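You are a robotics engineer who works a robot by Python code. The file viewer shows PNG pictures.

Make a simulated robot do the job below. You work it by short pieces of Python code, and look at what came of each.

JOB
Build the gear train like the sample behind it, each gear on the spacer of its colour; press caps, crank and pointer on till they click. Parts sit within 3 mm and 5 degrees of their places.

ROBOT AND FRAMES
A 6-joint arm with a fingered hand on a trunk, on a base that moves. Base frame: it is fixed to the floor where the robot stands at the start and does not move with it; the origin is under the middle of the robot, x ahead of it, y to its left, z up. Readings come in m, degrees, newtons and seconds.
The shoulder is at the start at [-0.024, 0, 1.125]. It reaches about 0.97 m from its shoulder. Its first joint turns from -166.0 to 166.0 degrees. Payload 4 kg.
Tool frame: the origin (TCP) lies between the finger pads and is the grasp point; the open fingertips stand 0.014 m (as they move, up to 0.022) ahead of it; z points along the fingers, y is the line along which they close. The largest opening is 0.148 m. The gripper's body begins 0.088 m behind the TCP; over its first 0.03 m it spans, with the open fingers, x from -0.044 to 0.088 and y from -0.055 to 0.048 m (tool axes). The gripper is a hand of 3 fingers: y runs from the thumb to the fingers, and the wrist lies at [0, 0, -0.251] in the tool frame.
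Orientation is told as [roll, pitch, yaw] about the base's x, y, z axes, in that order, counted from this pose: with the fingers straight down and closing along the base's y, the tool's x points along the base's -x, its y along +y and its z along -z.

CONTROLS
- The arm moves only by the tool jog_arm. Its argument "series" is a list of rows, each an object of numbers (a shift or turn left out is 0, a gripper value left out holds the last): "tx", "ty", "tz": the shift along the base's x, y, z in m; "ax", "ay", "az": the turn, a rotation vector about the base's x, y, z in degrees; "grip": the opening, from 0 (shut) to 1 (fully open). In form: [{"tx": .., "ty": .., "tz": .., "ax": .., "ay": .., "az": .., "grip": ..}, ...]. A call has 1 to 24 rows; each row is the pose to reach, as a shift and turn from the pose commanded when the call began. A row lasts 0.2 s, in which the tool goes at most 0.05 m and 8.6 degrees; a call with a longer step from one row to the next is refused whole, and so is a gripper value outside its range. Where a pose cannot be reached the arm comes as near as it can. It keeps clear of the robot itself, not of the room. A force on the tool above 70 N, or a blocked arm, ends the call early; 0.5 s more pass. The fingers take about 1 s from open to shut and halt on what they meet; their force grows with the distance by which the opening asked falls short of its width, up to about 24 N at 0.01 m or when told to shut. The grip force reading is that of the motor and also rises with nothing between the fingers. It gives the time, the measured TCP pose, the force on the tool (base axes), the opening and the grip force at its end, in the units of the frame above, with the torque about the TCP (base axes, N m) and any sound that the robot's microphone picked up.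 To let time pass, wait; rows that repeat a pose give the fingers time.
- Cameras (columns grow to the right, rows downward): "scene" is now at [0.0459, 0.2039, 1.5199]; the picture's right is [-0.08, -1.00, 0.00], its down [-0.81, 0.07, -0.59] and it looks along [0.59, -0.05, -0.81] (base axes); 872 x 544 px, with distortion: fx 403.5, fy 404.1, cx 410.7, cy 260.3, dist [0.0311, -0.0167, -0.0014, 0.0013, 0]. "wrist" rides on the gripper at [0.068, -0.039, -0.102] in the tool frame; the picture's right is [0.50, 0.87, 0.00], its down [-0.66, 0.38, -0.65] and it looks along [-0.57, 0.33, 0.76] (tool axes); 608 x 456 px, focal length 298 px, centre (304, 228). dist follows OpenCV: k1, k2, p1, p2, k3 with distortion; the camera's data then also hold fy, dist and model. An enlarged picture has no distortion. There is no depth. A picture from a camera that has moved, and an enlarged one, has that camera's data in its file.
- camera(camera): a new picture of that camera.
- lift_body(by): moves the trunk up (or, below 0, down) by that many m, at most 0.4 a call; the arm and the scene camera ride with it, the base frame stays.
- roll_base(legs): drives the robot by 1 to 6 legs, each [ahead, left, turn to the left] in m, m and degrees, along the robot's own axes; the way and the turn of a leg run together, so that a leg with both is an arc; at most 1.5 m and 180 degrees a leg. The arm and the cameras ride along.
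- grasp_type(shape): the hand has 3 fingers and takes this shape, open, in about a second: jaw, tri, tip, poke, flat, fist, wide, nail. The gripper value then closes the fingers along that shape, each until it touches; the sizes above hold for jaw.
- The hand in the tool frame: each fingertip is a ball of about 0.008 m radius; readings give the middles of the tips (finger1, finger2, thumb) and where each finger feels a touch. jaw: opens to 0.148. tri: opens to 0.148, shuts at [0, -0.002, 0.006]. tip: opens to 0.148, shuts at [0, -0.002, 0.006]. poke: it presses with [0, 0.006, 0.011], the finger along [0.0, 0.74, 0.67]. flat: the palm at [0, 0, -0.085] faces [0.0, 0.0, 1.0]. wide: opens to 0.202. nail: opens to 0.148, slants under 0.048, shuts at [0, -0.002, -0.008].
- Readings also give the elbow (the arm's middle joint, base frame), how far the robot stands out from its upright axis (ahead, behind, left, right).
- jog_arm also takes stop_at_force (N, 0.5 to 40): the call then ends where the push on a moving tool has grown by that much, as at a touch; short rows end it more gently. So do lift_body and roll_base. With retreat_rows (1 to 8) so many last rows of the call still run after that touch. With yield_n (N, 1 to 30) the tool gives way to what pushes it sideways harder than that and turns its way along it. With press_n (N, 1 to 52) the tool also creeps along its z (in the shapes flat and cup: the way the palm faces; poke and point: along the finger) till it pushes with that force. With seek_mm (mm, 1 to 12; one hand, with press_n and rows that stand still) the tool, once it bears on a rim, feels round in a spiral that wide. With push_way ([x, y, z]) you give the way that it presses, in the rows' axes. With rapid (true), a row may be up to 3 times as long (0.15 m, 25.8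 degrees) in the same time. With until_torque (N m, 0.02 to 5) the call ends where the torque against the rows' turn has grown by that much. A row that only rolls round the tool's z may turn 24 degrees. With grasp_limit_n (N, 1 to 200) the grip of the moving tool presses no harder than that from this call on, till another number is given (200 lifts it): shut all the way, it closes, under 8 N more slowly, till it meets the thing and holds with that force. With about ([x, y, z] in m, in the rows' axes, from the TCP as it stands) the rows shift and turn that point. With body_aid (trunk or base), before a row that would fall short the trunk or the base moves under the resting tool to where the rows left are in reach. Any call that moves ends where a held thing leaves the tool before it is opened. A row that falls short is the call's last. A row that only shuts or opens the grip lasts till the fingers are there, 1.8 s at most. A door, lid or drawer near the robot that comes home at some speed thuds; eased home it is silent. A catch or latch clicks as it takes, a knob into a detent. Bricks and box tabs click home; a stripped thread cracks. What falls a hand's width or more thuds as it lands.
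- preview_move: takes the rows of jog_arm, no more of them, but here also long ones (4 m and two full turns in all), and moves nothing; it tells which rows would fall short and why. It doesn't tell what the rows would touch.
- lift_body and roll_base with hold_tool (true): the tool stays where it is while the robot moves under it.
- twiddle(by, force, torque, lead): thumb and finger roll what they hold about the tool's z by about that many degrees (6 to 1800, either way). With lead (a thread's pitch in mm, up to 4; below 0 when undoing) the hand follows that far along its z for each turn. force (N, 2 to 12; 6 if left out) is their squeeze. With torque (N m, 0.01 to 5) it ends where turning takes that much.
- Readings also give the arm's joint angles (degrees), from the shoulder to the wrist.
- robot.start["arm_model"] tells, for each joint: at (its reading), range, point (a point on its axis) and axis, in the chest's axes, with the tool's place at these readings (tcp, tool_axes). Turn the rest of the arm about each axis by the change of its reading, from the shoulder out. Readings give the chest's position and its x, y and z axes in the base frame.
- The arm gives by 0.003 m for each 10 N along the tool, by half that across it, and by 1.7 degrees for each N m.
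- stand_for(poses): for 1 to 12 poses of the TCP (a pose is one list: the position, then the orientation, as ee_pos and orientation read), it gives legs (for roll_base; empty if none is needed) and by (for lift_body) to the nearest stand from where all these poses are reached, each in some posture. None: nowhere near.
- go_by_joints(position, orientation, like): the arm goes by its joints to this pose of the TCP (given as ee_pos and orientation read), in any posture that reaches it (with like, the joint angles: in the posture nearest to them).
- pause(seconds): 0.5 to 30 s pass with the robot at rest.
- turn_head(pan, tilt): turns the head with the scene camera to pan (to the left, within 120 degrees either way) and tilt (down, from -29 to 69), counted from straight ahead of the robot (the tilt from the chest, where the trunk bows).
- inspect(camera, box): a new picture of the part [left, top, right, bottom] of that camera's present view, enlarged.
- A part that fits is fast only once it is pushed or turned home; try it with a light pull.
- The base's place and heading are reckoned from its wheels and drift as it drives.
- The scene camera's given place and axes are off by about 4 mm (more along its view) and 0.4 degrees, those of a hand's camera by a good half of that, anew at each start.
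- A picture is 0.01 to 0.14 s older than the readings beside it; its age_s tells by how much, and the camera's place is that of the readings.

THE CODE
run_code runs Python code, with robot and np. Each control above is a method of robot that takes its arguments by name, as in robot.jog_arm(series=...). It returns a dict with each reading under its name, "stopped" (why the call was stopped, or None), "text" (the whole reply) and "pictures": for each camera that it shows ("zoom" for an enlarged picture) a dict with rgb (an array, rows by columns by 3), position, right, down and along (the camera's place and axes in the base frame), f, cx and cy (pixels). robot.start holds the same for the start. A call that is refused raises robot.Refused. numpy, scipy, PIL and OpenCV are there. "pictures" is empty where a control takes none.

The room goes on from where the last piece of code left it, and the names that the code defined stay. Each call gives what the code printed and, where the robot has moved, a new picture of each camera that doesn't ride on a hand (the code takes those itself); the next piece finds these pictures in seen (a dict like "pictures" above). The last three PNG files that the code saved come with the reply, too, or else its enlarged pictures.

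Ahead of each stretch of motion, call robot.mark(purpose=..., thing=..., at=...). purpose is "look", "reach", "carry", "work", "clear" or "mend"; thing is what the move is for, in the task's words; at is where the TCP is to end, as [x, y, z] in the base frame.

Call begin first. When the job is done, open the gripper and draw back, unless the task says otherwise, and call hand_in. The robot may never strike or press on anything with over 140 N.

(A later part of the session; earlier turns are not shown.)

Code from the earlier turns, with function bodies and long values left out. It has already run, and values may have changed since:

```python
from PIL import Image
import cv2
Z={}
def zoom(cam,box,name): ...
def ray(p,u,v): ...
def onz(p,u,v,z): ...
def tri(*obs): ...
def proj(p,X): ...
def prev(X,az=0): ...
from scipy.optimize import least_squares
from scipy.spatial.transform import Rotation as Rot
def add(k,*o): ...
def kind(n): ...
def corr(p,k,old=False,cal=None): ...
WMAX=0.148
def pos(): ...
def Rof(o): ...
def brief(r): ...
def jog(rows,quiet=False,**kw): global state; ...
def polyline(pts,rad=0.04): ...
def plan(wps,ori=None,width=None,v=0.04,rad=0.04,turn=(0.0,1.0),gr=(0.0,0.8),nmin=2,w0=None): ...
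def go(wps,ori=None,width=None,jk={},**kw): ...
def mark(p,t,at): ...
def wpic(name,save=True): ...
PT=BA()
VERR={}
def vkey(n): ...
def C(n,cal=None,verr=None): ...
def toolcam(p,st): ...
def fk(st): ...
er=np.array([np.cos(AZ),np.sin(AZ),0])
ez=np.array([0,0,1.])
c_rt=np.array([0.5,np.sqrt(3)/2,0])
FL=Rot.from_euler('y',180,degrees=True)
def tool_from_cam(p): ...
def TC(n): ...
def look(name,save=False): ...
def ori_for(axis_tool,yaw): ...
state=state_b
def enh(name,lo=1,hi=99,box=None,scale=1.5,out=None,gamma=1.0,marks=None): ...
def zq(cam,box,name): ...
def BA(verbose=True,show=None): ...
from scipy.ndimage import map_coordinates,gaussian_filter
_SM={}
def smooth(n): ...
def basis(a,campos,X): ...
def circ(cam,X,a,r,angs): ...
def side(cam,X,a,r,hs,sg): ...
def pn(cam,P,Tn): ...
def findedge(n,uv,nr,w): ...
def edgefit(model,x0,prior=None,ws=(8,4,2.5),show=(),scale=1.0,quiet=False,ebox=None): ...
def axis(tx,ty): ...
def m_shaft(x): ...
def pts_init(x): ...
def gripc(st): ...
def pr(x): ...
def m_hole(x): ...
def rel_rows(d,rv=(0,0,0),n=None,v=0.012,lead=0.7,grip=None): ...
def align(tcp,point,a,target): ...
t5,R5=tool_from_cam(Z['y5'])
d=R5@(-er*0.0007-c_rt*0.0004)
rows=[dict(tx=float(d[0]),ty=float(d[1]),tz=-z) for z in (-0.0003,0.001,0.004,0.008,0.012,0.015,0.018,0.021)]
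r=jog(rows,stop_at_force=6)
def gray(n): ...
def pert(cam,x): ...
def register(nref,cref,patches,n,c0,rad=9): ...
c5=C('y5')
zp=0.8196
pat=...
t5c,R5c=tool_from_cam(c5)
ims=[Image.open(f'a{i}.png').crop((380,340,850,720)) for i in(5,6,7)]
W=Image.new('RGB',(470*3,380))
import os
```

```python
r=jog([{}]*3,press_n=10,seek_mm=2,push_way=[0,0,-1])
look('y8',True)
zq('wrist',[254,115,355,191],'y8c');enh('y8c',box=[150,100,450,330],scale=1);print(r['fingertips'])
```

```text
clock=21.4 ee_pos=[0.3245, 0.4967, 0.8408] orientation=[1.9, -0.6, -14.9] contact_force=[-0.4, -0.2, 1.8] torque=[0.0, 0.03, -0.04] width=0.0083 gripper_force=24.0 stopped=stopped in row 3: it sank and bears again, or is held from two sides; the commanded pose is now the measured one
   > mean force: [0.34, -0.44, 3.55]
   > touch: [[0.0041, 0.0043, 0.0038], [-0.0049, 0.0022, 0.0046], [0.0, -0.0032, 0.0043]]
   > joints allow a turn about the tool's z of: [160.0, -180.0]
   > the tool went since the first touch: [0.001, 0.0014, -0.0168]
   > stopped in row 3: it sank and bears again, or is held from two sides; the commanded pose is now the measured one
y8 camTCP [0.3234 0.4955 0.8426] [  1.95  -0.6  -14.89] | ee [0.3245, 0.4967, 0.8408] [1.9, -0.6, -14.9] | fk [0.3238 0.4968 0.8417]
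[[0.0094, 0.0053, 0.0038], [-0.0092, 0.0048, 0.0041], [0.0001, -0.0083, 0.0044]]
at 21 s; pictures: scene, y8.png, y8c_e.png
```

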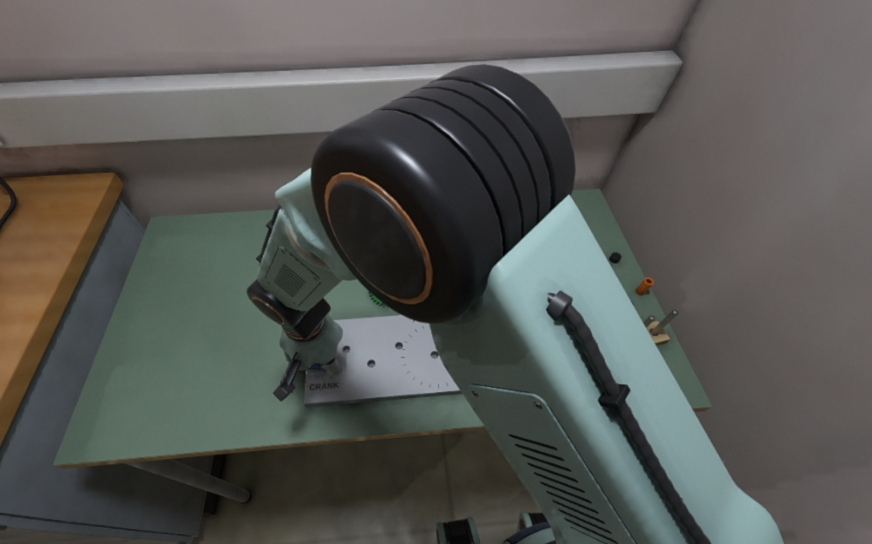

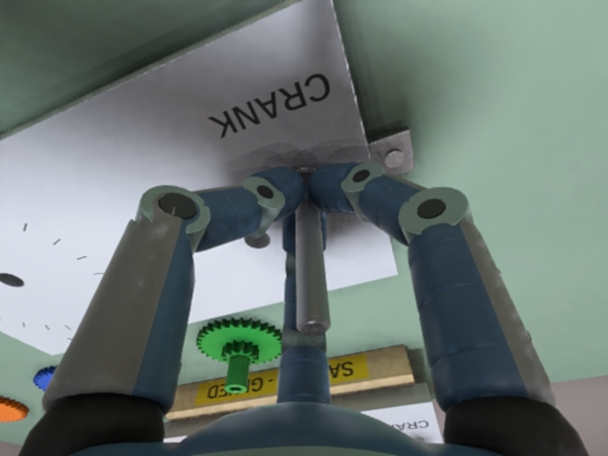

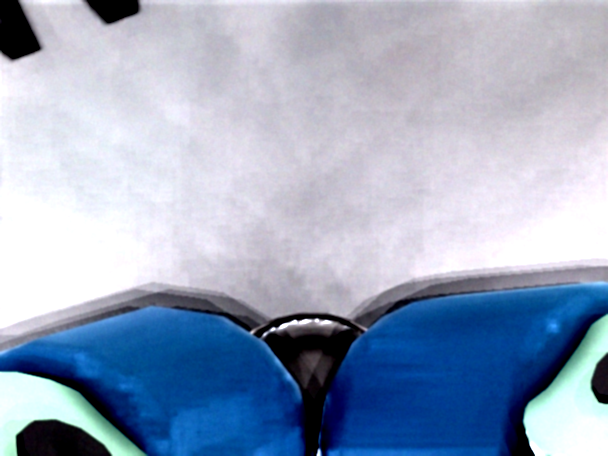

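```python
r=jog([{}]*4,press_n=22,push_way=[0,0,-1])
look('y9',False)
zq('wrist',[254,115,355,191],'y9c');enh('y9c',box=[150,100,450,330],scale=1);print(r['fingertips'])
```

```text
clock=22.3 ee_pos=[0.3241, 0.4977, 0.8407] orientation=[2.2, -0.6, -14.8] contact_force=[-0.1, -1.3, 20.1] torque=[0.04, 0.02, 0.02] width=0.0088 gripper_force=24.0 stopped=None
   > mean force: [0.3, -1.31, 14.59]
   > touch: [[0.0045, 0.0036, 0.0037], [-0.0052, 0.0033, 0.0045], [0.0003, -0.0028, 0.0044]]
   > joints allow a turn about the tool's z of: [160.0, -180.0]
y9 camTCP [0.3236 0.4965 0.8396] [  2.15  -0.6  -14.89] | ee [0.3241, 0.4977, 0.8407] [2.2, -0.6, -14.8] | fk [0.3248 0.4964 0.8404]
[[0.0094, 0.0053, 0.0038], [-0.0093, 0.005, 0.0042], [0.0001, -0.0083, 0.0044]]
at 22 s; pictures: scene, y9c_e.png
```

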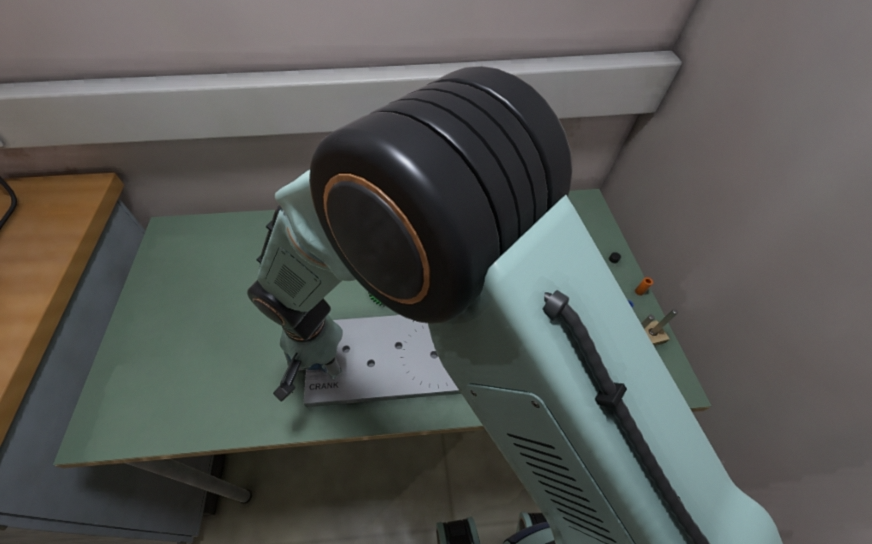

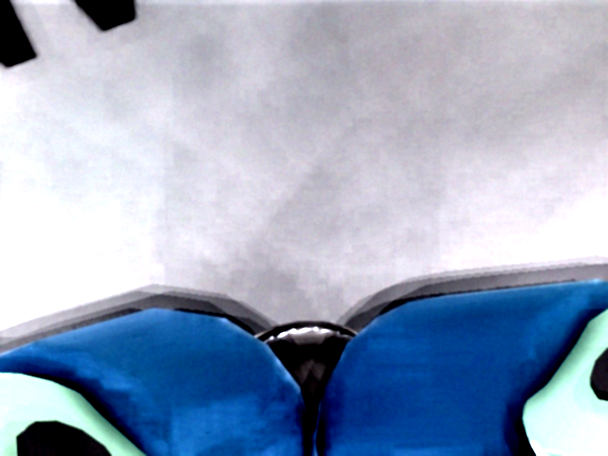

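```python
def est():
    """best TCP estimate: mean of the three noisy readings"""
    p=robot.camera(camera='wrist')['pictures']['wrist'];t,R=tool_from_cam(corr(p,'wrist'))
    return (t+np.array(state['ee_pos'])+fk(state)[0])/3
def route(pre,wps,ori=None,width=None,p0=None,w0=None,**kw):
    """pre: explicit first rows (pure shifts/grip); then a blended path through wps"""
    global state
    p0=est() if p0 is None else p0;last=np.array([pre[-1].get(k,0) for k in('tx','ty','tz')]) if pre else np.zeros(3)
    sb=state;state=dict(state,ee_pos=list(p0+last))
    try: rest=plan(wps,ori,width,w0=w0,**kw)
    finally: state=sb
    for q in rest:
        for k,x in zip(('tx','ty','tz'),last): q[k]=round(q[k]+float(x),5)
    return list(pre)+rest
def run(rows,**jk):
    assert len(rows)<=24,len(rows)
    t=robot.preview_move(series=rows)['text']
    if not t.startswith('every row'): print('PREVIEW',t[:500]);raise RuntimeError('not in reach')
    return jog(rows,**jk)
GC=np.array([0.0004,0.0015,0.0])
def tcp_for(xy,z,yaw,gc=None):
    gc=GC if gc is None else gc
    o=(Rot.from_euler('z',yaw,degrees=True)*FL).apply(gc);return np.array([xy[0]-o[0],xy[1]-o[1],z])
p=est();print(p);p0=p+[0,0,-0.006]
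g=0.026/WMAX
T=tcp_for(PT['sh2'][:2]-[0.0004,0],0.925,-32)
mark('clear','shaft 1',p+[0,0,0.08])
run([dict(tz=0.005),dict(tz=0.007,grip=g),dict(tz=0.007,grip=g)])
mark('reach','shaft 2',[T[0],T[1],0.845])
p=est()
rows=route([dict(tz=0.01),dict(tz=0.03),dict(tz=0.055),dict(tz=0.08)],[p+[0,0,0.115],T+[0,0,0.03],T],-32,rad=0.035,v=0.045,turn=(0.05,0.9))
print(len(rows));r=run(rows)
look('y10',True)
```

```text
[0.3245 0.497  0.8401]
clock=23.4 ee_pos=[0.3232, 0.4973, 0.8387] orientation=[1.9, -0.6, -14.9] contact_force=[-1.7, -0.7, 1.0] torque=[0.01, -0.03, 0.0] width=0.0275 gripper_force=0.0 stopped=None
   > joints allow a turn about the tool's z of: [160.0, -180.0]
18
clock=27.4 ee_pos=[0.5955, 0.0978, 0.9243] orientation=[0.2, -0.1, -31.8] contact_force=[-0.7, -0.9, 0.1] torque=[0.03, 0.0, -0.03] width=0.026 gripper_force=0.1 stopped=None
   > joints allow a turn about the tool's z of: [220.0, -120.0]
y10 camTCP [0.5961 0.0972 0.9252] [  0.11  -0.07 -31.78] | ee [0.5955, 0.0978, 0.9243] [0.2, -0.1, -31.8] | fk [0.596 0.099 0.924]
at 27 s; pictures: scene, y10.png
```

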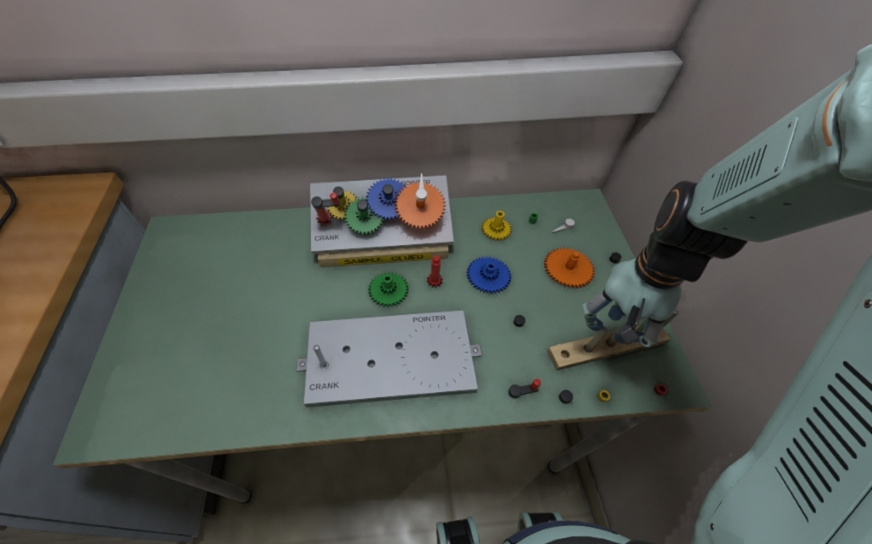

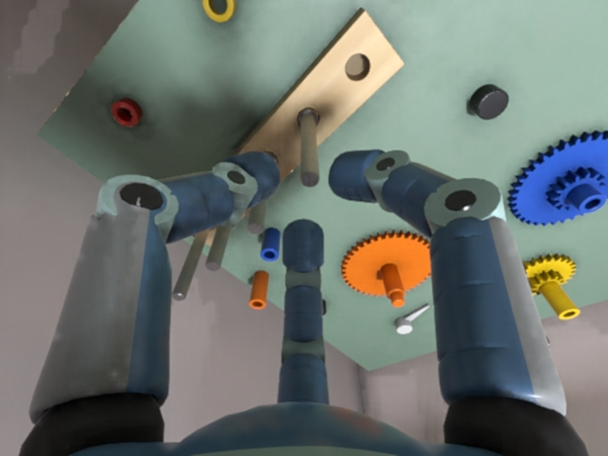

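```python
def box_at(cam,Xs,pad=12,minw=101):
    uv=np.atleast_2d(proj(cam,np.array(Xs)));lo=uv.min(0)-pad;hi=uv.max(0)+pad;c=(lo+hi)/2
    H,W=cam['rgb'].shape[:2];w=max(hi[0]-lo[0],(hi[1]-lo[1])*W/H,minw*W/608);h=w*H/W
    l=np.clip(c[0]-w/2,0,W-w);t=np.clip(c[1]-h/2,0,H-h)
    return [int(l),int(t),int(l+w),int(t+h)]
def wview(name):
    """fresh wrist picture; its camera is moved to the best estimate of the pose"""
    wpic(name,False);c=C(name);t,R=tool_from_cam(c);e=(t+np.array(state['ee_pos'])+fk(state)[0])/3
    dv=np.zeros(6);Rc=np.stack([c['right'],c['down'],c['along']],1);dv[:3]=Rc.T@(e-t);VERR[vkey(name)]=dv
    c=C(name);t,R=tool_from_cam(c);return c,t,R
R1,R2_,LS,LF,CH=0.0052,0.00695,0.079,0.016,0.0015
def fit_standing(n,F0,hs=(0.012,0.075),zsd=0.7,tilt0=(0,0),tsd=0.4,show=True,collar=True,ws=(14,7,3),top=True):
    cam=C(n)
    def m(x):
        F=x[:3]/1000;a=axis(x[3],x[4])
        out=[(n,cam,*side(cam,F,a,R1,np.linspace(*hs,25),s)) for s in(1,-1)]
        if top: out+=[(n,cam,*circ(cam,F+a*(LS-CH),a,R1,np.r_[100:135:6,231:262:6])),(n,cam,*circ(cam,F+a*LS,a,R1-CH,np.r_[165:196:6]))] if (cam['position'][2]-F[2]-LS)<np.linalg.norm((cam['position']-F)[:2]) else [(n,cam,*circ(cam,F+a*(LS-CH),a,R1,np.r_[100:261:8]))]
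        if collar: out+=[(n,cam,*circ(cam,F,a,R2_,np.r_[-70:71:10]))]
        return out
    x0=np.r_[np.array(F0)*1000,tilt0]
    x=edgefit(m,x0,prior=lambda x:np.r_[(x[2]-x0[2])/zsd,(x[3:]-tilt0)/tsd,(x[:2]-x0[:2])/3],ws=ws,show=[n] if show else [])
    return x[:3]/1000,axis(x[3],x[4])
c,t,R=wview('y10')
F0=np.r_[PT['sh2'][:2],0.8186]
zq('wrist',box_at(c,[F0,F0+[0,0,0.08]],pad=18),'y10a')
F,a=fit_standing('y10a',F0)
G=F+a*(0.839-F[2]);print('grip point',G,'tool now',t,'offset tool',R.T@(G-t))
zq('scene',[290,320,400,390],'t10a');enh('t10a',scale=1)
```

```text
fit [600.58 100.75 811.74   1.02   0.2 ] sd [0.18 0.04 0.47 0.16 0.04] med res 0.27 inl 0.88
grip point [0.6011 0.1008 0.839 ] tool now [0.5962 0.098  0.9244] offset tool [-0.0022  0.0048  0.0854]
at 27 s; pictures: y10a_e.png, t10a_e.png
```

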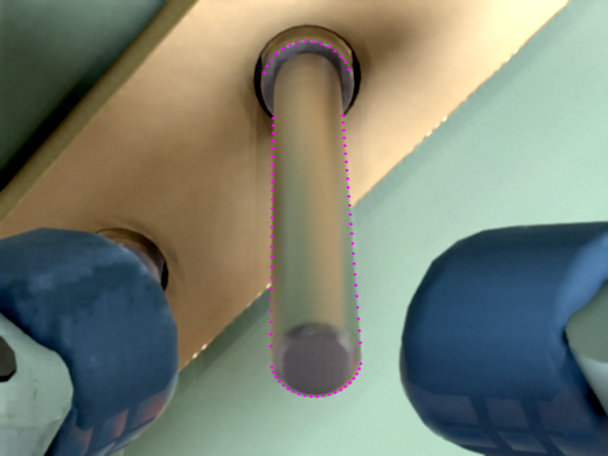

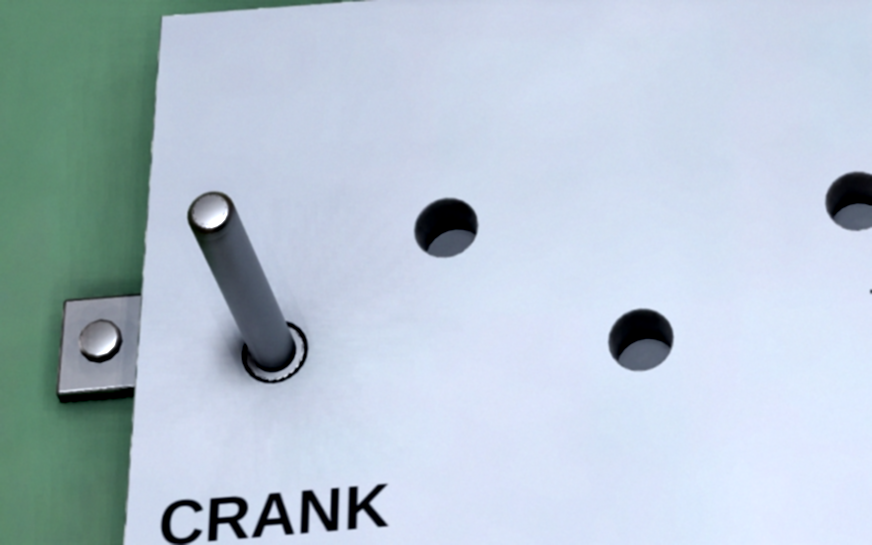

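```python
ct=C('t10a')
for k in('h2','h3'):
    edgefit(lambda x:[('t10a',ct,*circ(ct,np.r_[x[:2]/1000,0.8196],ez,x[2]/1000,np.r_[0:360:10]))],np.r_[PT[k][:2]*1000,7.4],ws=(5,3));print(PT[k])
def m(x):
    F=np.r_[x[:2]/1000,0.8196];r1,L=x[2:4]/1000;a=axis(x[5],x[6])
    return [('t10a',ct,*side(ct,F,a,r1,np.linspace(0.02,0.07,25),s)) for s in(1,-1)]+[('t10a',ct,*circ(ct,F+a*(L-0.0015),a,r1,np.r_[100:261:8])),('t10a',ct,*circ(ct,F,a,x[4]/1000,np.r_[-80:81:8]))]
edgefit(m,np.r_[PT['h1'][:2]*1000,5,77,6.7,0,0],prior=lambda x:np.r_[x[5:]/0.2,(x[:2]-PT['h1'][:2]*1000)/0.3],ws=(5,3,2),show=['t10a'])
cam=C('y10a')
def m(x):
    n='y10a';F=x[:3]/1000;a=axis(x[3],x[4]);r1,L,r2=x[5:8]/1000
    return [(n,cam,*side(cam,F,a,r1,np.linspace(0.012,0.072,25),s)) for s in(1,-1)]+[(n,cam,*circ(cam,F+a*(L-CH),a,r1,np.r_[100:261:8])),(n,cam,*circ(cam,F,a,r2,np.r_[-70:71:10]))]
edgefit(m,[598,100.5,821,0,0,5,76.5,6.7],prior=lambda x:np.r_[(x[5]-5)/0.01,x[3:5]/0.1],ws=(10,5,3),show=['y10a'])
```

```text
fit [369.14 482.29   7.44] sd [0.04 0.05 0.03] med res 0.09 inl 1.0
[0.369  0.4823 0.8196]
fit [369.58 426.94   7.47] sd [0.04 0.04 0.03] med res 0.1 inl 1.0
[0.3694 0.427  0.8196]
fit [323.95 498.27   4.92  78.85   6.62   0.08  -0.04] sd [0.07 0.12 0.02 0.6  0.1  0.12 0.19] med res 0.07 inl 1.0
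fit [598.28 100.75 820.25   0.01   0.18   5.    76.27   7.52] sd [0.31 0.04 0.93 0.1  0.04 0.01 0.66 0.16] med res 0.3 inl 0.89
at 27 s; pictures: t10a_e.png, y10a_e.png
```

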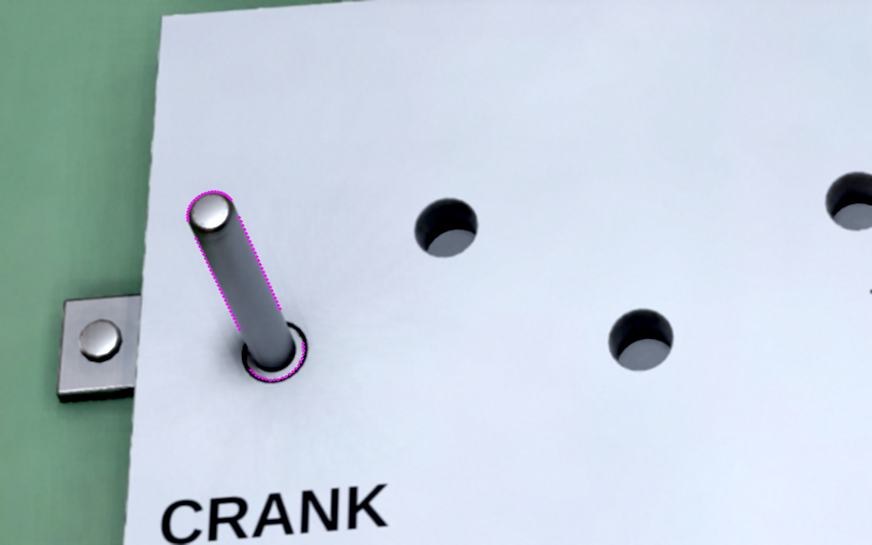

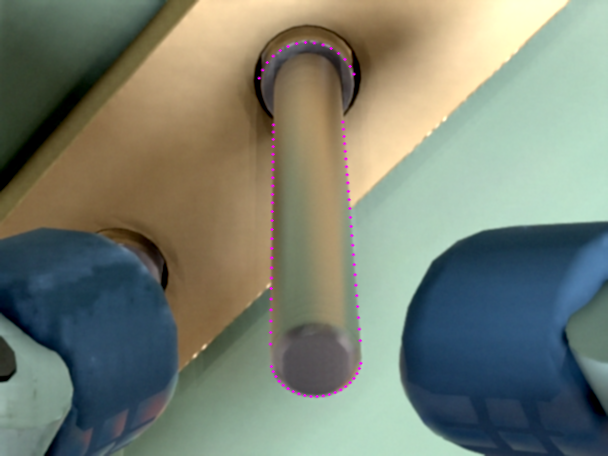

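```python
def smooth(n):
    if n not in _SM or _SM[n][0] is not Z[n]['rgb']:
        im=Z[n]['rgb'].astype(np.float32)/100;_SM[n]=(Z[n]['rgb'],[gaussian_filter(im[...,c],1.0) for c in range(3)])
    return _SM[n][1]
R1,R2_,LS,LF,CH=0.00503,0.0068,0.0772,0.016,0.0015
GC=np.array([0.0017,0.0006,0])
T=tcp_for([0.5983,0.1008],0.8445,-32);d=T-t;print(d)
r=jog(rel_rows(d,v=0.022,lead=0.4))
c,t,R=wview('y11')
F0=np.r_[0.5983,0.1008,0.8205]
zq('wrist',box_at(c,[F0,F0+[0,0,0.08]],pad=20),'y11a')
F,a=fit_standing('y11a',F0,hs=(0.025,0.073),collar=False,zsd=1.0,tsd=0.15)
G=F+a*(0.839-F[2]);off=R.T@(G-t);print('grip point',G,'tool now',t,'offset tool',off,'minus GC',off[:2]-GC[:2])
```

```text
[ 0.0032  0.0014 -0.0799]
clock=28.8 ee_pos=[0.6, 0.0993, 0.8456] orientation=[0.2, -0.2, -31.8] contact_force=[1.0, 0.2, 0.2] torque=[-0.01, 0.0, 0.01] width=0.026 gripper_force=0.1 stopped=None
   > joints allow a turn about the tool's z of: [220.0, -120.0]
fit [597.86 101.02 821.25   0.04  -0.11] sd [0.29 0.06 0.16 0.16 0.06] med res 0.19 inl 0.97
grip point [0.5979 0.101  0.839 ] tool now [0.6002 0.0996 0.8455] offset tool [ 0.0027 -0.      0.0064] minus GC [ 0.001  -0.0006]
at 29 s; pictures: scene, y11a_e.png
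```

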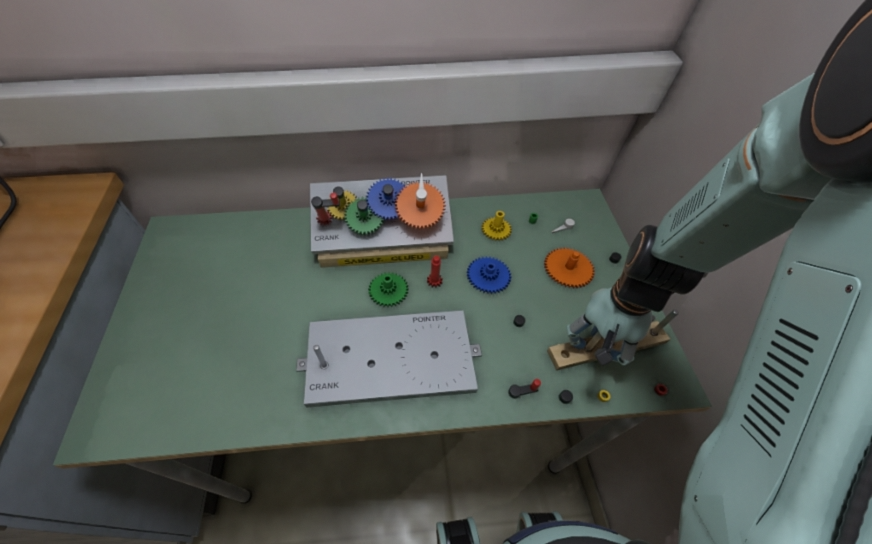

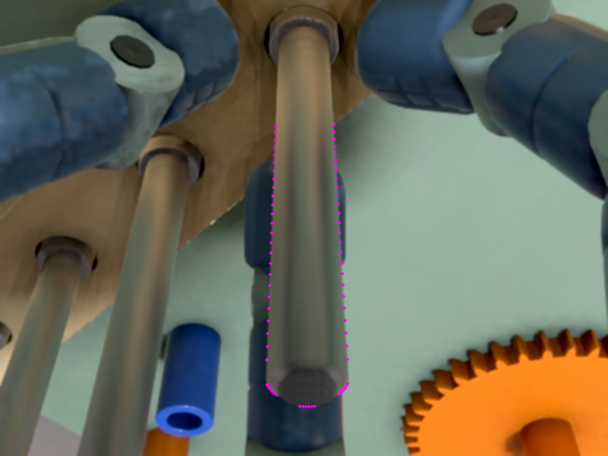

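```python
def close_at(dtool,R,w1,**jk):
    d=R@np.array([dtool[0],dtool[1],0]);row=dict(tx=round(float(d[0]),5),ty=round(float(d[1]),5))
    r=jog([dict(row,grip=w1/WMAX),dict(row,grip=0.0)],**jk);print(gripc(r));return r
def carry_shaft(hk,yaw,name):
    p=est();T=tcp_for(PT[hk][:2],0.8196+0.040+0.012,yaw)
    mark('carry',name,[T[0],T[1],0.843])
    rows=route([dict(tz=0.004),dict(tz=0.011),dict(tz=0.021)],[p+[0,0,0.048],T+[0,0,0.018],T],yaw,rad=0.025,v=0.045,p0=p)
    return run(rows)
r=close_at(off[:2]-GC[:2],R,0.019)
assert 0.005<r['width']<0.012
r=carry_shaft('h2',-32,'shaft 2 to the second hole')
c,t,R=wview('y12');Image.fromarray(Z['y12']['rgb']).save('y12.png')
zq('wrist',[254,115,355,191],'y12c');zq('wrist',[204,200,404,350],'y12b')
def fit_held(nb,nc,t,R,st,zc=0.0235,show=True):
    cb,cc=C(nb),C(nc);gc,_=gripc(st)
    def m(x):
        F=x[:3]/1000;a=axis(x[3],x[4])
        out=[(nb,cb,*side(cb,F,a,R1,np.linspace(0.036,0.073,25),s)) for s in(1,-1)]
        out+=[(nb,cb,*circ(cb,F+a*(LS-CH),a,R1,np.r_[100:130:6,236:262:6])),(nb,cb,*circ(cb,F+a*LS,a,R1-CH,np.r_[160:201:8]))]
        out+=[(nc,cc,*circ(cc,F-a*LF,a,R2_,np.r_[-80:81:8])),(nc,cc,*circ(cc,F,a,R2_,np.r_[-24:25:6]))]
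        return out
    def pr(x):
        F=x[:3]/1000;a=axis(x[3],x[4]);Ft=R.T@(F-t);at=R.T@a;g=Ft+at*(0.0045-Ft[2])/at[2]
        return np.r_[(g[:2]-GC[:2])/0.0008,(Ft[2]-zc)/0.0012]
    best=None
    for lat in(0,-1.5,1.5,-3,3):
      for rad in(0,-1.5,1.5):
        at=-ez+c_rt*np.radians(lat)+er*np.radians(rad);a=R@at;F=t+R@(GC+[0,0,0.0045]-at*(zc-0.0045))
        x=edgefit(m,np.r_[F*1000,np.degrees(a[:2]/a[2])],prior=pr,ws=(10,5,3),quiet=True);sc=score(m,x)
        if best is None or sc>best[0]: best=(sc,x)
    x=edgefit(m,best[1],prior=pr,ws=(3,),show=[nb] if show else [])
    if show: enh(nc,box=[150,80,450,330],scale=1,marks=[(proj(cam,P),(255,0,255)) for n,cam,P,_ in m(x) if n==nc])
    F=x[:3]/1000;a=axis(x[3],x[4]);print('prior res',pr(x));return F-a*LF,a
def score(model,x):
    s=0
    for n,cam,P,Tn in model(x):
        uv,nr=pn(cam,P,Tn);ch=smooth(n)
        g=np.linalg.norm([map_coordinates(c,[(uv+nr)[:,1],(uv+nr)[:,0]],order=1,mode='nearest')-map_coordinates(c,[(uv-nr)[:,1],(uv-nr)[:,0]],order=1,mode='nearest') for c in ch],axis=0)
        s+=np.sqrt(g).sum()
    return s
foot,a=fit_held('y12b','y12c',t,R,state);print('foot',foot,'hole',PT['h2'])
```

```text
clock=30.3 ee_pos=[0.5982, 0.0999, 0.8446] orientation=[0.2, -0.2, -31.8] contact_force=[0.6, -0.2, -0.2] torque=[0.05, -0.01, -0.03] width=0.0062 gripper_force=23.7 stopped=None
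   > touch: [[0.0052, 0.003, 0.0047], [-0.0045, 0.0028, 0.0046], [-0.0002, -0.0046, 0.0048]]
   > joints allow a turn about the tool's z of: [220.0, -120.0]
(array([0.0007, 0.0007, 0.0054]), np.float64(0.010104266563125769))
clock=34.0 ee_pos=[0.3701, 0.4805, 0.8722] orientation=[-0.3, 0.3, -32.3] contact_force=[-0.3, 0.3, -0.4] torque=[0.02, 0.01, 0.01] width=0.0065 gripper_force=24.4 stopped=None
   > touch: [[0.0055, 0.0031, 0.0046], [-0.0038, 0.0032, 0.005], [-0.0002, -0.0041, 0.0053]]
   > joints allow a turn about the tool's z of: [150.0, -190.0]
fit [367.83 482.02 849.47   1.52   1.19] sd [0.08 0.03 0.12 0.11 0.03] med res 0.31 inl 0.95
prior res [ 1.3556 -0.5854 -0.8515]
foot [0.3674 0.4817 0.8335] hole [0.369  0.4823 0.8196]
at 34 s; pictures: scene, y12.png, y12b_e.png, y12c_e.png
```

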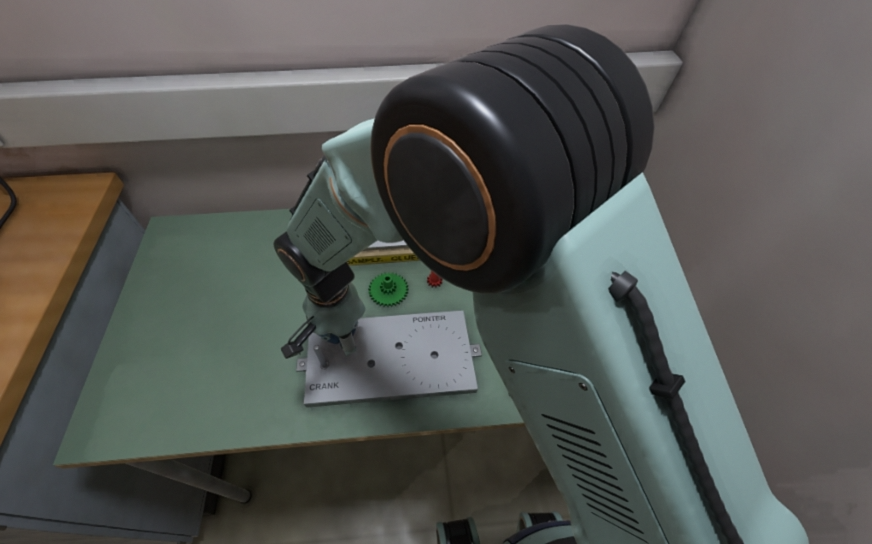

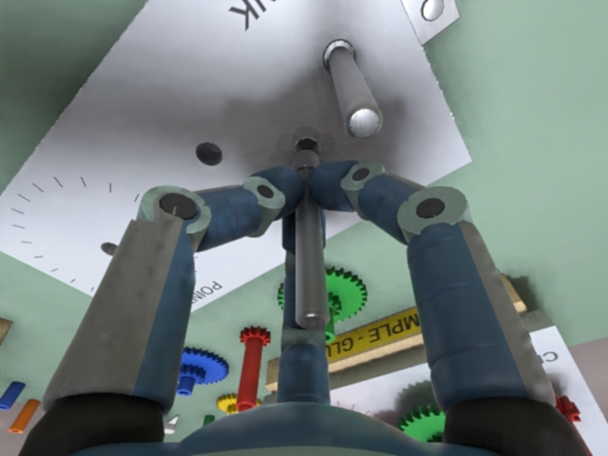

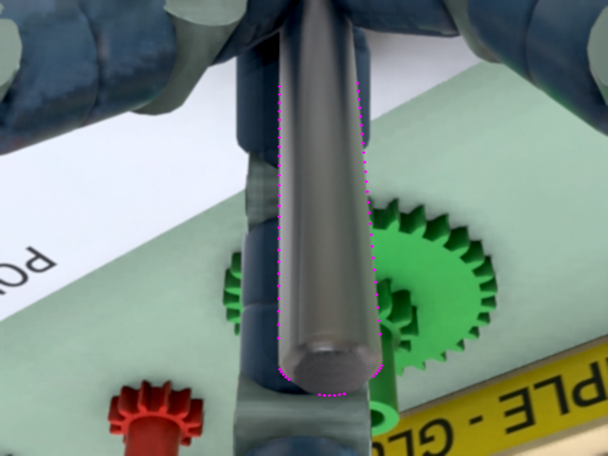

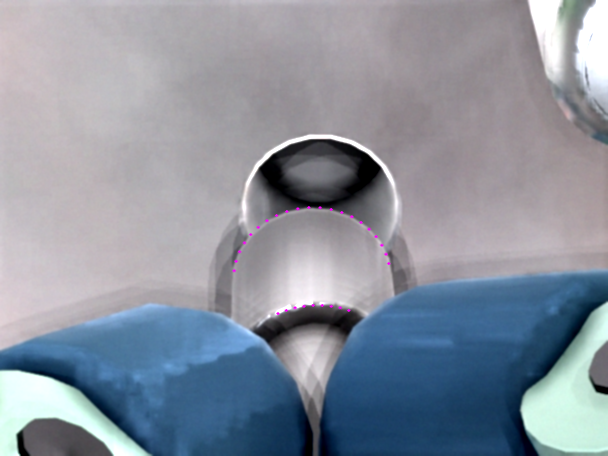

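```python
RH=0.0075
def fit_hole(nc,hk,z=0.8196,arc=(-100,101)):
    cc=C(nc)
    m=lambda x:[(nc,cc,*circ(cc,np.r_[x[:2]/1000,z],ez,x[2]/1000,np.r_[arc[0]:arc[1]:6]))]
    best=None
    for dx in(-1.5,0,1.5):
        for dy in(-1.5,0,1.5):
            x=edgefit(m,np.r_[PT[hk][:2]*1000+[dx,dy],7.5],prior=lambda x:[(x[2]-7.5)/0.02],ws=(9,4,2.5),quiet=True);s=score(m,x)
            if best is None or s>best[0]: best=(s,x)
    x=best[1];return np.r_[x[:2]/1000,z],proj(cc,m(x)[0][2])
H,uv=fit_hole('y12c','h2');print(H,PT['h2'])
enh('y12c',box=[150,80,450,330],scale=1,marks=[(uv,(255,0,255))])
# height check with the next hole
zq('wrist',box_at(c,[PT['h3']]),'y12d');cd=C('y12d')
x=edgefit(lambda x:[('y12d',cd,*circ(cd,np.r_[x[:2]/1000,0.8196],ez,x[2]/1000,np.r_[0:360:10]))],np.r_[PT['h3'][:2]*1000,7.5],ws=(16,8,3))
print('spacing seen',np.linalg.norm(x[:2]/1000-H[:2]),'map',np.linalg.norm(np.array([369.14,482.29])-[369.58,426.94]))
```

```text
[0.3679 0.4824 0.8196] [0.369  0.4823 0.8196]
fit [368.54 427.06   7.48] sd [0.03 0.03 0.02] med res 0.49 inl 0.81
spacing seen 0.055331317497948326 map 55.35174884319377
at 34 s; pictures: y12c_e.png
```

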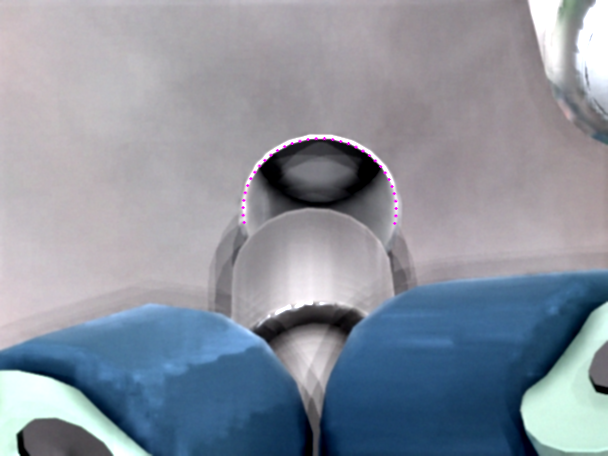

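```python
def slide(c,X,z): o=c['position'];return o+(X-o)*(z-o[2])/(X[2]-o[2])
def insert(t,point,a,target,depth,name,f=4,seek=2,press=10,over=0.003,slow=0.004):
    """bring the held point over target (upright), then down by depth; seek if stopped high"""
    d,rv=align(t,point,a,target);h=-d[2];print('d',d,'rv',rv)
    mark('work',name,t+d-[0,0,depth])
    zs=[h*0.3,h*0.6,h-0.002,h+0.0005];z=h+0.0005
    while z<h+depth+over-1e-6: z=min(z+slow,h+depth+over);zs.append(z)
    rows=[]
    for i,z in enumerate(zs):
        k=min(1,(i+1)/2);rows.append({n:round(float(x),5) for n,x in dict(tx=d[0]*k,ty=d[1]*k,tz=-z,ax=rv[0]*k,ay=rv[1]*k,az=rv[2]*k).items()})
    r=jog(rows,stop_at_force=f);sunk=(t[2]-h)-est()[2];print('sunk',round(sunk,4))
    if seek and sunk<depth-0.004:
        r=jog([{}]*3,press_n=press,seek_mm=seek,push_way=[0,0,-1]);sunk=(t[2]-h)-est()[2];print('sunk',round(sunk,4))
    return sunk
ft=slide(c,foot,t[2]-0.0394);print(ft)
H2=H+R@er*0.0002
sunk=insert(t,ft,a,H2,0.016,'shaft 2 into the second hole')
wpic('y13');zq('wrist',[254,115,355,191],'y13c');enh('y13c',box=[150,100,450,330],scale=1)
```

```text
[0.3679 0.4817 0.8325]
d [-0.0013 -0.0001 -0.0129] rv [ 1.1882 -1.5181  0.    ]
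clock=36.5 ee_pos=[0.3693, 0.4814, 0.8426] orientation=[1.9, -0.4, -32.3] contact_force=[-1.2, -0.4, -0.4] torque=[0.01, 0.03, 0.01] width=0.0071 gripper_force=23.4 stopped=stopped in row 9: the force on the tool changed by as much as was asked; the commanded pose now lies on the row's line, as far along as the tool got
   > touch: [[0.0049, 0.0034, 0.0048], [-0.0034, 0.0034, 0.0046], [0.0001, -0.0031, 0.005]]
   > joints allow a turn about the tool's z of: [140.0, -190.0]
   > stopped in row 9: the force on the tool changed by as much as was asked; the commanded pose now lies on the row's line, as far along as the tool got
sunk 0.016
at 36 s; pictures: scene, y13.png, y13c_e.png
```

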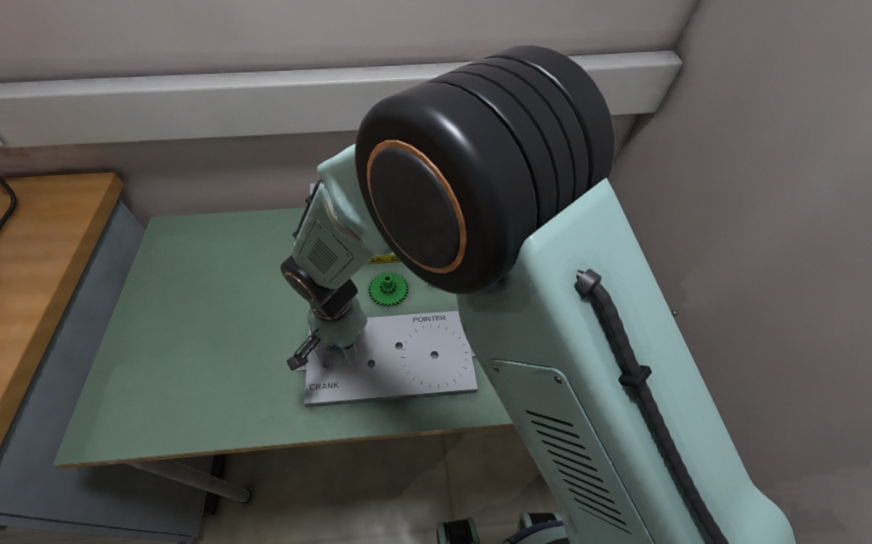

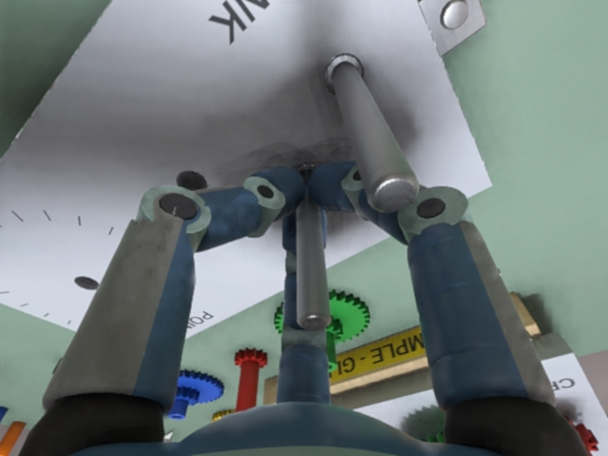

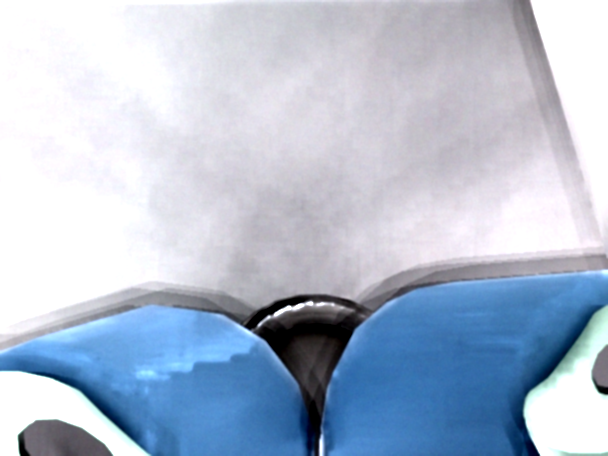

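```python
def release_and_go(name,T,yaw,nxt,zgrasp,w_open=0.026,width=None,up=0.115,ztop=None):
    p=est();mark('clear',name,p+[0,0,0.08]);g=w_open/WMAX
    run([dict(grip=g)])
    mark('reach',nxt,[T[0],T[1],zgrasp])
    p=est();pre=[dict(tz=z) for z in(0.01,0.03,0.055,0.08) if z<up-0.03]
    rows=route(pre,[p+[0,0,up],[T[0],T[1],ztop or T[2]+0.03],T],yaw,width,rad=0.035,v=0.045,turn=(0.05,0.9),p0=p,gr=(0.2,0.8))
    return run(rows)
def shaft_pick(k,yaw,prev):
    T=tcp_for(PT[f'sh{k}'][:2],0.925,yaw)
    release_and_go(prev,T,yaw,f'shaft {k}',0.845)
    n=f'ys{k}';c,t,R=wview(n);F0=np.r_[PT[f'sh{k}'][:2],0.8205]
    zq('wrist',box_at(c,[F0,F0+[0,0,0.08]],pad=18),n+'a');F,a=fit_standing(n+'a',F0,hs=(0.012,0.072),zsd=0.5,tsd=0.15,show=False)
    assert np.linalg.norm(F[:2]-F0[:2])<0.004
    d=tcp_for(F[:2],0.8445,yaw)-t;jog(rel_rows(d,v=0.022,lead=0.4))
    n=f'yt{k}';c,t,R=wview(n);F0=np.r_[F[:2],0.8205]
    zq('wrist',box_at(c,[F0,F0+[0,0,0.08]],pad=20),n+'a');F,a=fit_standing(n+'a',F0,hs=(0.025,0.073),collar=False,zsd=1.0,tsd=0.15)
    G=F+a*(0.839-F[2]);off=R.T@(G-t);print('offset',off[:2]-GC[:2],'collar below tcp',t[2]-F[2])
    assert np.linalg.norm(off[:2]-GC[:2])<0.003
    r=close_at(off[:2]-GC[:2],R,0.019);assert 0.005<r['width']<0.012
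    return t[2]-F[2]
def shaft_measure(k,zc):
    n=f'yu{k}';c,t,R=wview(n);Image.fromarray(Z[n]['rgb']).save(n+'.png')
    zq('wrist',[254,115,355,191],n+'c');zq('wrist',[204,200,404,350],n+'b')
    foot,a=fit_held(n+'b',n+'c',t,R,state,show=False);H,uv=fit_hole(n+'c',f'h{k}');cc=C(n+'c')
    enh(n+'c',box=[150,80,450,330],scale=1,marks=[(uv,(255,0,255)),(proj(cc,circ(cc,foot,a,R2_,np.r_[-80:81:8])[0]),(0,255,0))])
    ft=slide(c,foot,foot[2]-0.001);print('foot',foot,ft,'tcp',t,'hole',H,PT[f'h{k}'])
    return t,ft,a,H+R@er*0.0002
zc=shaft_pick(3,0,'shaft 2')
carry_shaft('h3',0,'shaft 3 to the third hole')
meas=shaft_measure(3,zc)
```

```text
clock=37.6 ee_pos=[0.3694, 0.4815, 0.8427] orientation=[1.9, -0.4, -32.3] contact_force=[0.1, 0.2, 0.1] torque=[0.02, -0.02, 0.01] width=0.0255 gripper_force=0.1 stopped=None
   > mean force: [0.07, -0.08, 0.06]
   > joints allow a turn about the tool's z of: [140.0, -190.0]
clock=41.8 ee_pos=[0.6297, 0.0675, 0.9243] orientation=[0.0, 0.1, 0.2] contact_force=[-0.6, -0.4, 1.3] torque=[0.01, -0.02, -0.02] width=0.0253 gripper_force=0.1 stopped=None
   > joints allow a turn about the tool's z of: [260.0, -80.0]
fit [629.63  68.76 818.53   0.53   0.35] sd [0.12 0.08 0.4  0.1  0.07] med res 0.16 inl 0.95
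clock=43.2 ee_pos=[0.6317, 0.0662, 0.8458] orientation=[0.0, 0.1, 0.2] contact_force=[0.2, 0.6, -0.8] torque=[-0.02, 0.0, -0.02] width=0.0253 gripper_force=0.1 stopped=None
   > joints allow a turn about the tool's z of: [260.0, -80.0]
fit [629.67  67.92 820.89   0.    -0.01] sd [0.26 0.16 0.16 0.13 0.09] med res 0.19 inl 0.97
offset [0.0006 0.    ] collar below tcp 0.02418485363358358
clock=44.4 ee_pos=[0.6316, 0.0662, 0.8457] orientation=[0.0, 0.1, 0.2] contact_force=[0.3, 0.3, 0.8] torque=[0.03, -0.01, 0.03] width=0.0192 gripper_force=23.9 stopped=None
   > touch: [[0.0046, 0.002, 0.0027], [-0.0033, 0.0014, 0.0025], [0.0009, -0.007, 0.0016]]
   > joints allow a turn about the tool's z of: [260.0, -80.0]
(array([ 0.0009, -0.0021,  0.0023]), np.float64(0.010136604535694817))
Traceback (most recent call last):
  File "code46", line 28, in <module>
    zc=shaft_pick(3,0,'shaft 2')
  File "code46", line 19, in shaft_pick
    r=close_at(off[:2]-GC[:2],R,0.019);assert 0.005<r['width']<0.012
                                              ^^^^^^^^^^^^^^^^^^^^^^
AssertionError
at 44 s; pictures: scene, yt3a_e.png
```

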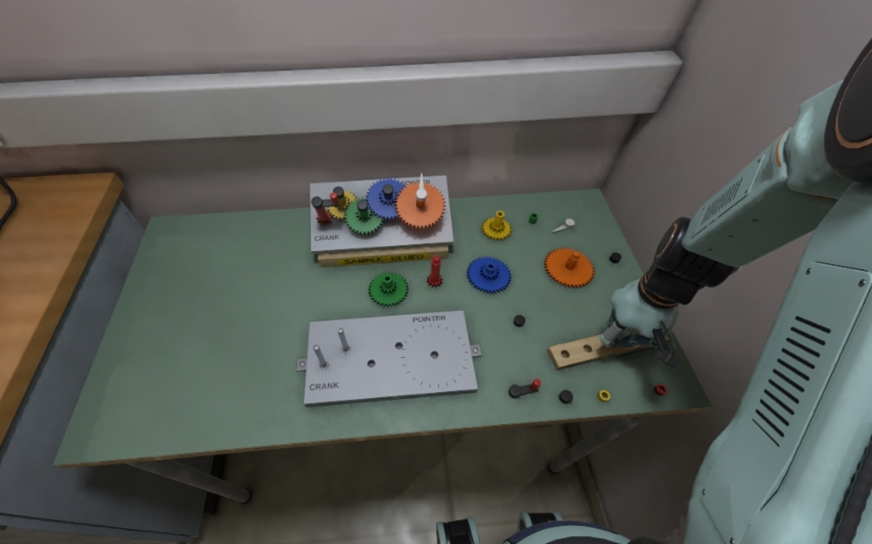

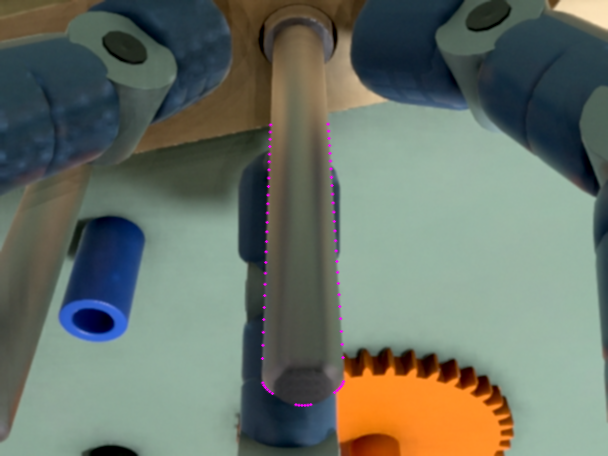

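```python
print(state['text'])
c,t,R=wview('y14');Image.fromarray(Z['y14']['rgb']).save('y14.png')
zoom('wrist',[184,130,424,340],'y14a');
```

```text
clock: 44.4
ee_pos: [0.6316, 0.0662, 0.8457]
orientation: [0.0, 0.1, 0.2]
contact_force: [0.3, 0.3, 0.8]
torque: [0.03, -0.01, 0.03]
width: 0.0192
gripper_force: 23.9
shape: jaw
fingertips: [[0.0075, 0.0056, 0.0022], [-0.0072, 0.0041, 0.0016], [-0.0005, -0.0121, 0.0032]]
touch: [[0.0046, 0.002, 0.0027], [-0.0033, 0.0014, 0.0025], [0.0009, -0.007, 0.0016]]
joint angles: [27.3, 29.5, 0.0, 122.6, 9.5, 21.5, -90.5]
elbow: [0.4697, 0.0641, 1.4061]
joints allow a turn about the tool's z of: [260.0, -80.0]
trunk travel left (down, up): [-0.275, 0.042]
robot x, y, heading: [0.2442, 0.0259, 35.5]
stands out: [0.401, 0.278, 0.34, 0.26]
chest position: [0.1998, -0.0069, 1.1286]
chest axes: [[0.8079, 0.5742, -0.1323], [-0.5793, 0.8151, 0.0], [0.1078, 0.0766, 0.9912]]
head pan, tilt: [-4.7, 54.0]
at 44 s; pictures: y14.png, y14a.png
```

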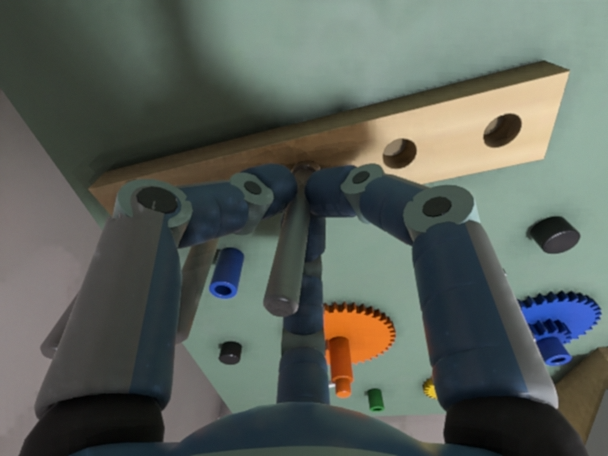

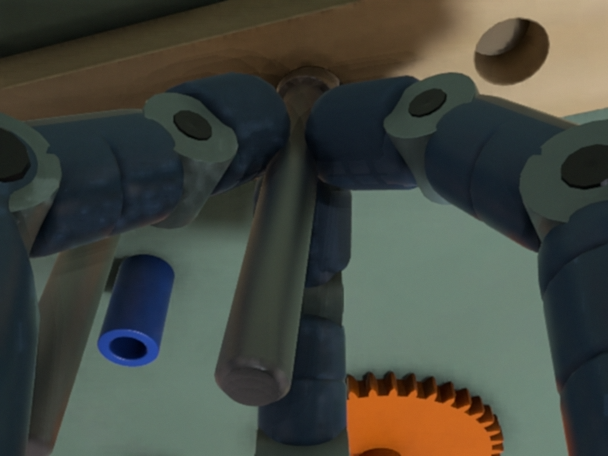

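```python
def fit_held(nb,nc,t,R,st,zc=0.0235,show=True,foot=True,tilts=None):
    cb,cc=C(nb),C(nc);gc,_=gripc(st);g0=gc+[0.0017,-0.001,0]
    def m(x):
        F=x[:3]/1000;a=axis(x[3],x[4])
        out=[(nb,cb,*side(cb,F,a,R1,np.linspace(0.038,0.073,25),s)) for s in(1,-1)]
        out+=[(nb,cb,*circ(cb,F+a*(LS-CH),a,R1,np.r_[100:130:6,236:262:6])),(nb,cb,*circ(cb,F+a*LS,a,R1-CH,np.r_[160:201:8]))]
        out+=[(nc,cc,*circ(cc,F,a,R2_,np.r_[-24:25:6]))]
        if foot: out+=[(nc,cc,*circ(cc,F-a*LF,a,R2_,np.r_[-80:81:8]))]
        return out
    def pr(x):
        F=x[:3]/1000;a=axis(x[3],x[4]);Ft=R.T@(F-t);at=R.T@a;g=Ft+at*(g0[2]-Ft[2])/at[2]
        return np.r_[(g[:2]-g0[:2])/0.001,(Ft[2]-zc)/0.0015]
    best=None
    for lat,rad in tilts or [(l,r) for l in(0,-1.5,1.5,-3,3) for r in(0,-1.5,1.5)]:
        at=-ez+c_rt*np.radians(lat)+er*np.radians(rad);a=R@at;F=t+R@(g0-at*(zc-g0[2]))
        x=edgefit(m,np.r_[F*1000,np.degrees(a[:2]/a[2])],prior=pr,ws=(10,5,3),quiet=True);sc=score(m,x)
        if best is None or sc>best[0]: best=(sc,x)
    x=edgefit(m,best[1],prior=pr,ws=(3,),show=[nb] if show else [])
    F=x[:3]/1000;a=axis(x[3],x[4]);print('prior res',pr(x));return F-a*LF,a
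zq('wrist',[254,115,355,191],'y14c');zq('wrist',[204,200,404,350],'y14b')
foot,a=fit_held('y14b','y14c',t,R,state,zc=0.023,foot=False,tilts=[(l,r) for l in(-4,-5,-6) for r in(-2,0,2)]);print(foot,a,R.T@a)
```

```text
fit [629.42  66.24 822.16  -0.29  -6.25] sd [0.06 0.06 0.12 0.1  0.06] med res 0.09 inl 0.97
prior res [-0.0269 -0.3062 -0.092 ]
[0.6295 0.068  0.8063] [-0.0051 -0.1088  0.994 ] [ 0.003  -0.1082 -0.9941]
at 44 s; pictures: y14b_e.png
```

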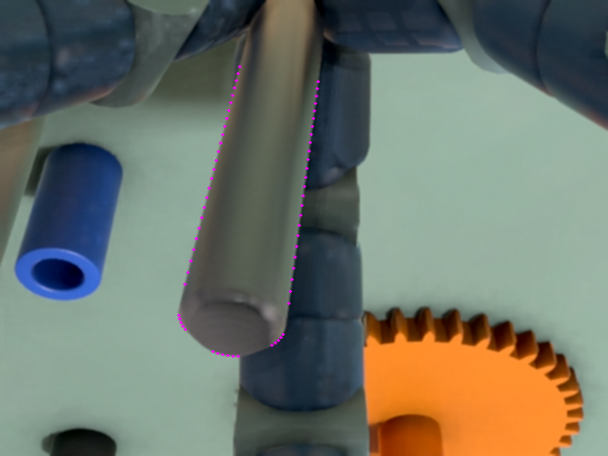

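```python
def carry_shaft(hk,yaw,name,t=None,R=None,foot=None,a=None):
    at=R.T@a;ft=R.T@(foot-t);o=ori_for(-at,yaw);Rn=(Rof(o)*FL).as_matrix()
    T=np.r_[PT[hk][:2],0.8196+0.013]-Rn@ft;print('ori',o,'T',T)
    mark('carry',name,[T[0],T[1],0.843])
    pre=[dict(zip(('tx','ty','tz'),[round(float(x),5) for x in a*s])) for s in(0.004,0.011,0.021)]
    rows=route(pre,[t+a*0.048,T+[0,0,0.018],T],o,rad=0.025,v=0.045,p0=t,turn=(0.08,0.9))
    return run(rows)
carry_shaft('h3',0,'shaft 3 to the third hole',t,R,foot,a)
def shaft_measure(k,at0=None):
    n=f'yu{k}';c,t,R=wview(n);Image.fromarray(Z[n]['rgb']).save(n+'.png')
    zq('wrist',[254,115,355,191],n+'c');zq('wrist',[204,200,404,350],n+'b')
    l0,r0=np.degrees(at0@c_rt),np.degrees(at0@er)
    foot,a=fit_held(n+'b',n+'c',t,R,state,show=True,tilts=[(l0+l,r0+r) for l in(0,-1.5,1.5) for r in(0,-1.5,1.5)]);H,uv=fit_hole(n+'c',f'h{k}');cc=C(n+'c')
    enh(n+'c',box=[150,80,450,330],scale=1,marks=[(uv,(255,0,255)),(proj(cc,circ(cc,foot,a,R2_,np.r_[-80:81:8])[0]),(0,255,0))])
    ft=slide(c,foot,foot[2]-0.001);print('foot',foot,ft,'tcp',t,'hole',H,PT[f'h{k}'])
    return t,ft,a,H+R@er*0.0002
meas=shaft_measure(3,R.T@a)
```

```text
ori [-6.2098  0.1693 -0.0092] T [0.3719 0.4305 0.8712]
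clock=48.0 ee_pos=[0.3721, 0.4307, 0.8707] orientation=[-6.6, 0.1, 0.0] contact_force=[-0.3, 0.0, -0.7] torque=[-0.02, -0.03, 0.02] width=0.0189 gripper_force=23.8 stopped=None
   > touch: [[0.0039, 0.0014, 0.0019], [-0.0036, 0.0007, 0.0022], [0.0006, -0.0079, 0.0028]]
   > joints allow a turn about the tool's z of: [180.0, -160.0]
fit [370.01 427.91 847.73  -0.35  -0.09] sd [0.07 0.04 0.13 0.09 0.05] med res 0.22 inl 0.92
prior res [ 0.5784 -0.0231 -0.3563]
foot [0.3701 0.4279 0.8317] [0.3706 0.4281 0.8307] tcp [0.3722 0.4315 0.8705] hole [0.3684 0.4266 0.8196] [0.3694 0.427  0.8196]
at 48 s; pictures: scene, yu3.png, yu3b_e.png, yu3c_e.png
```

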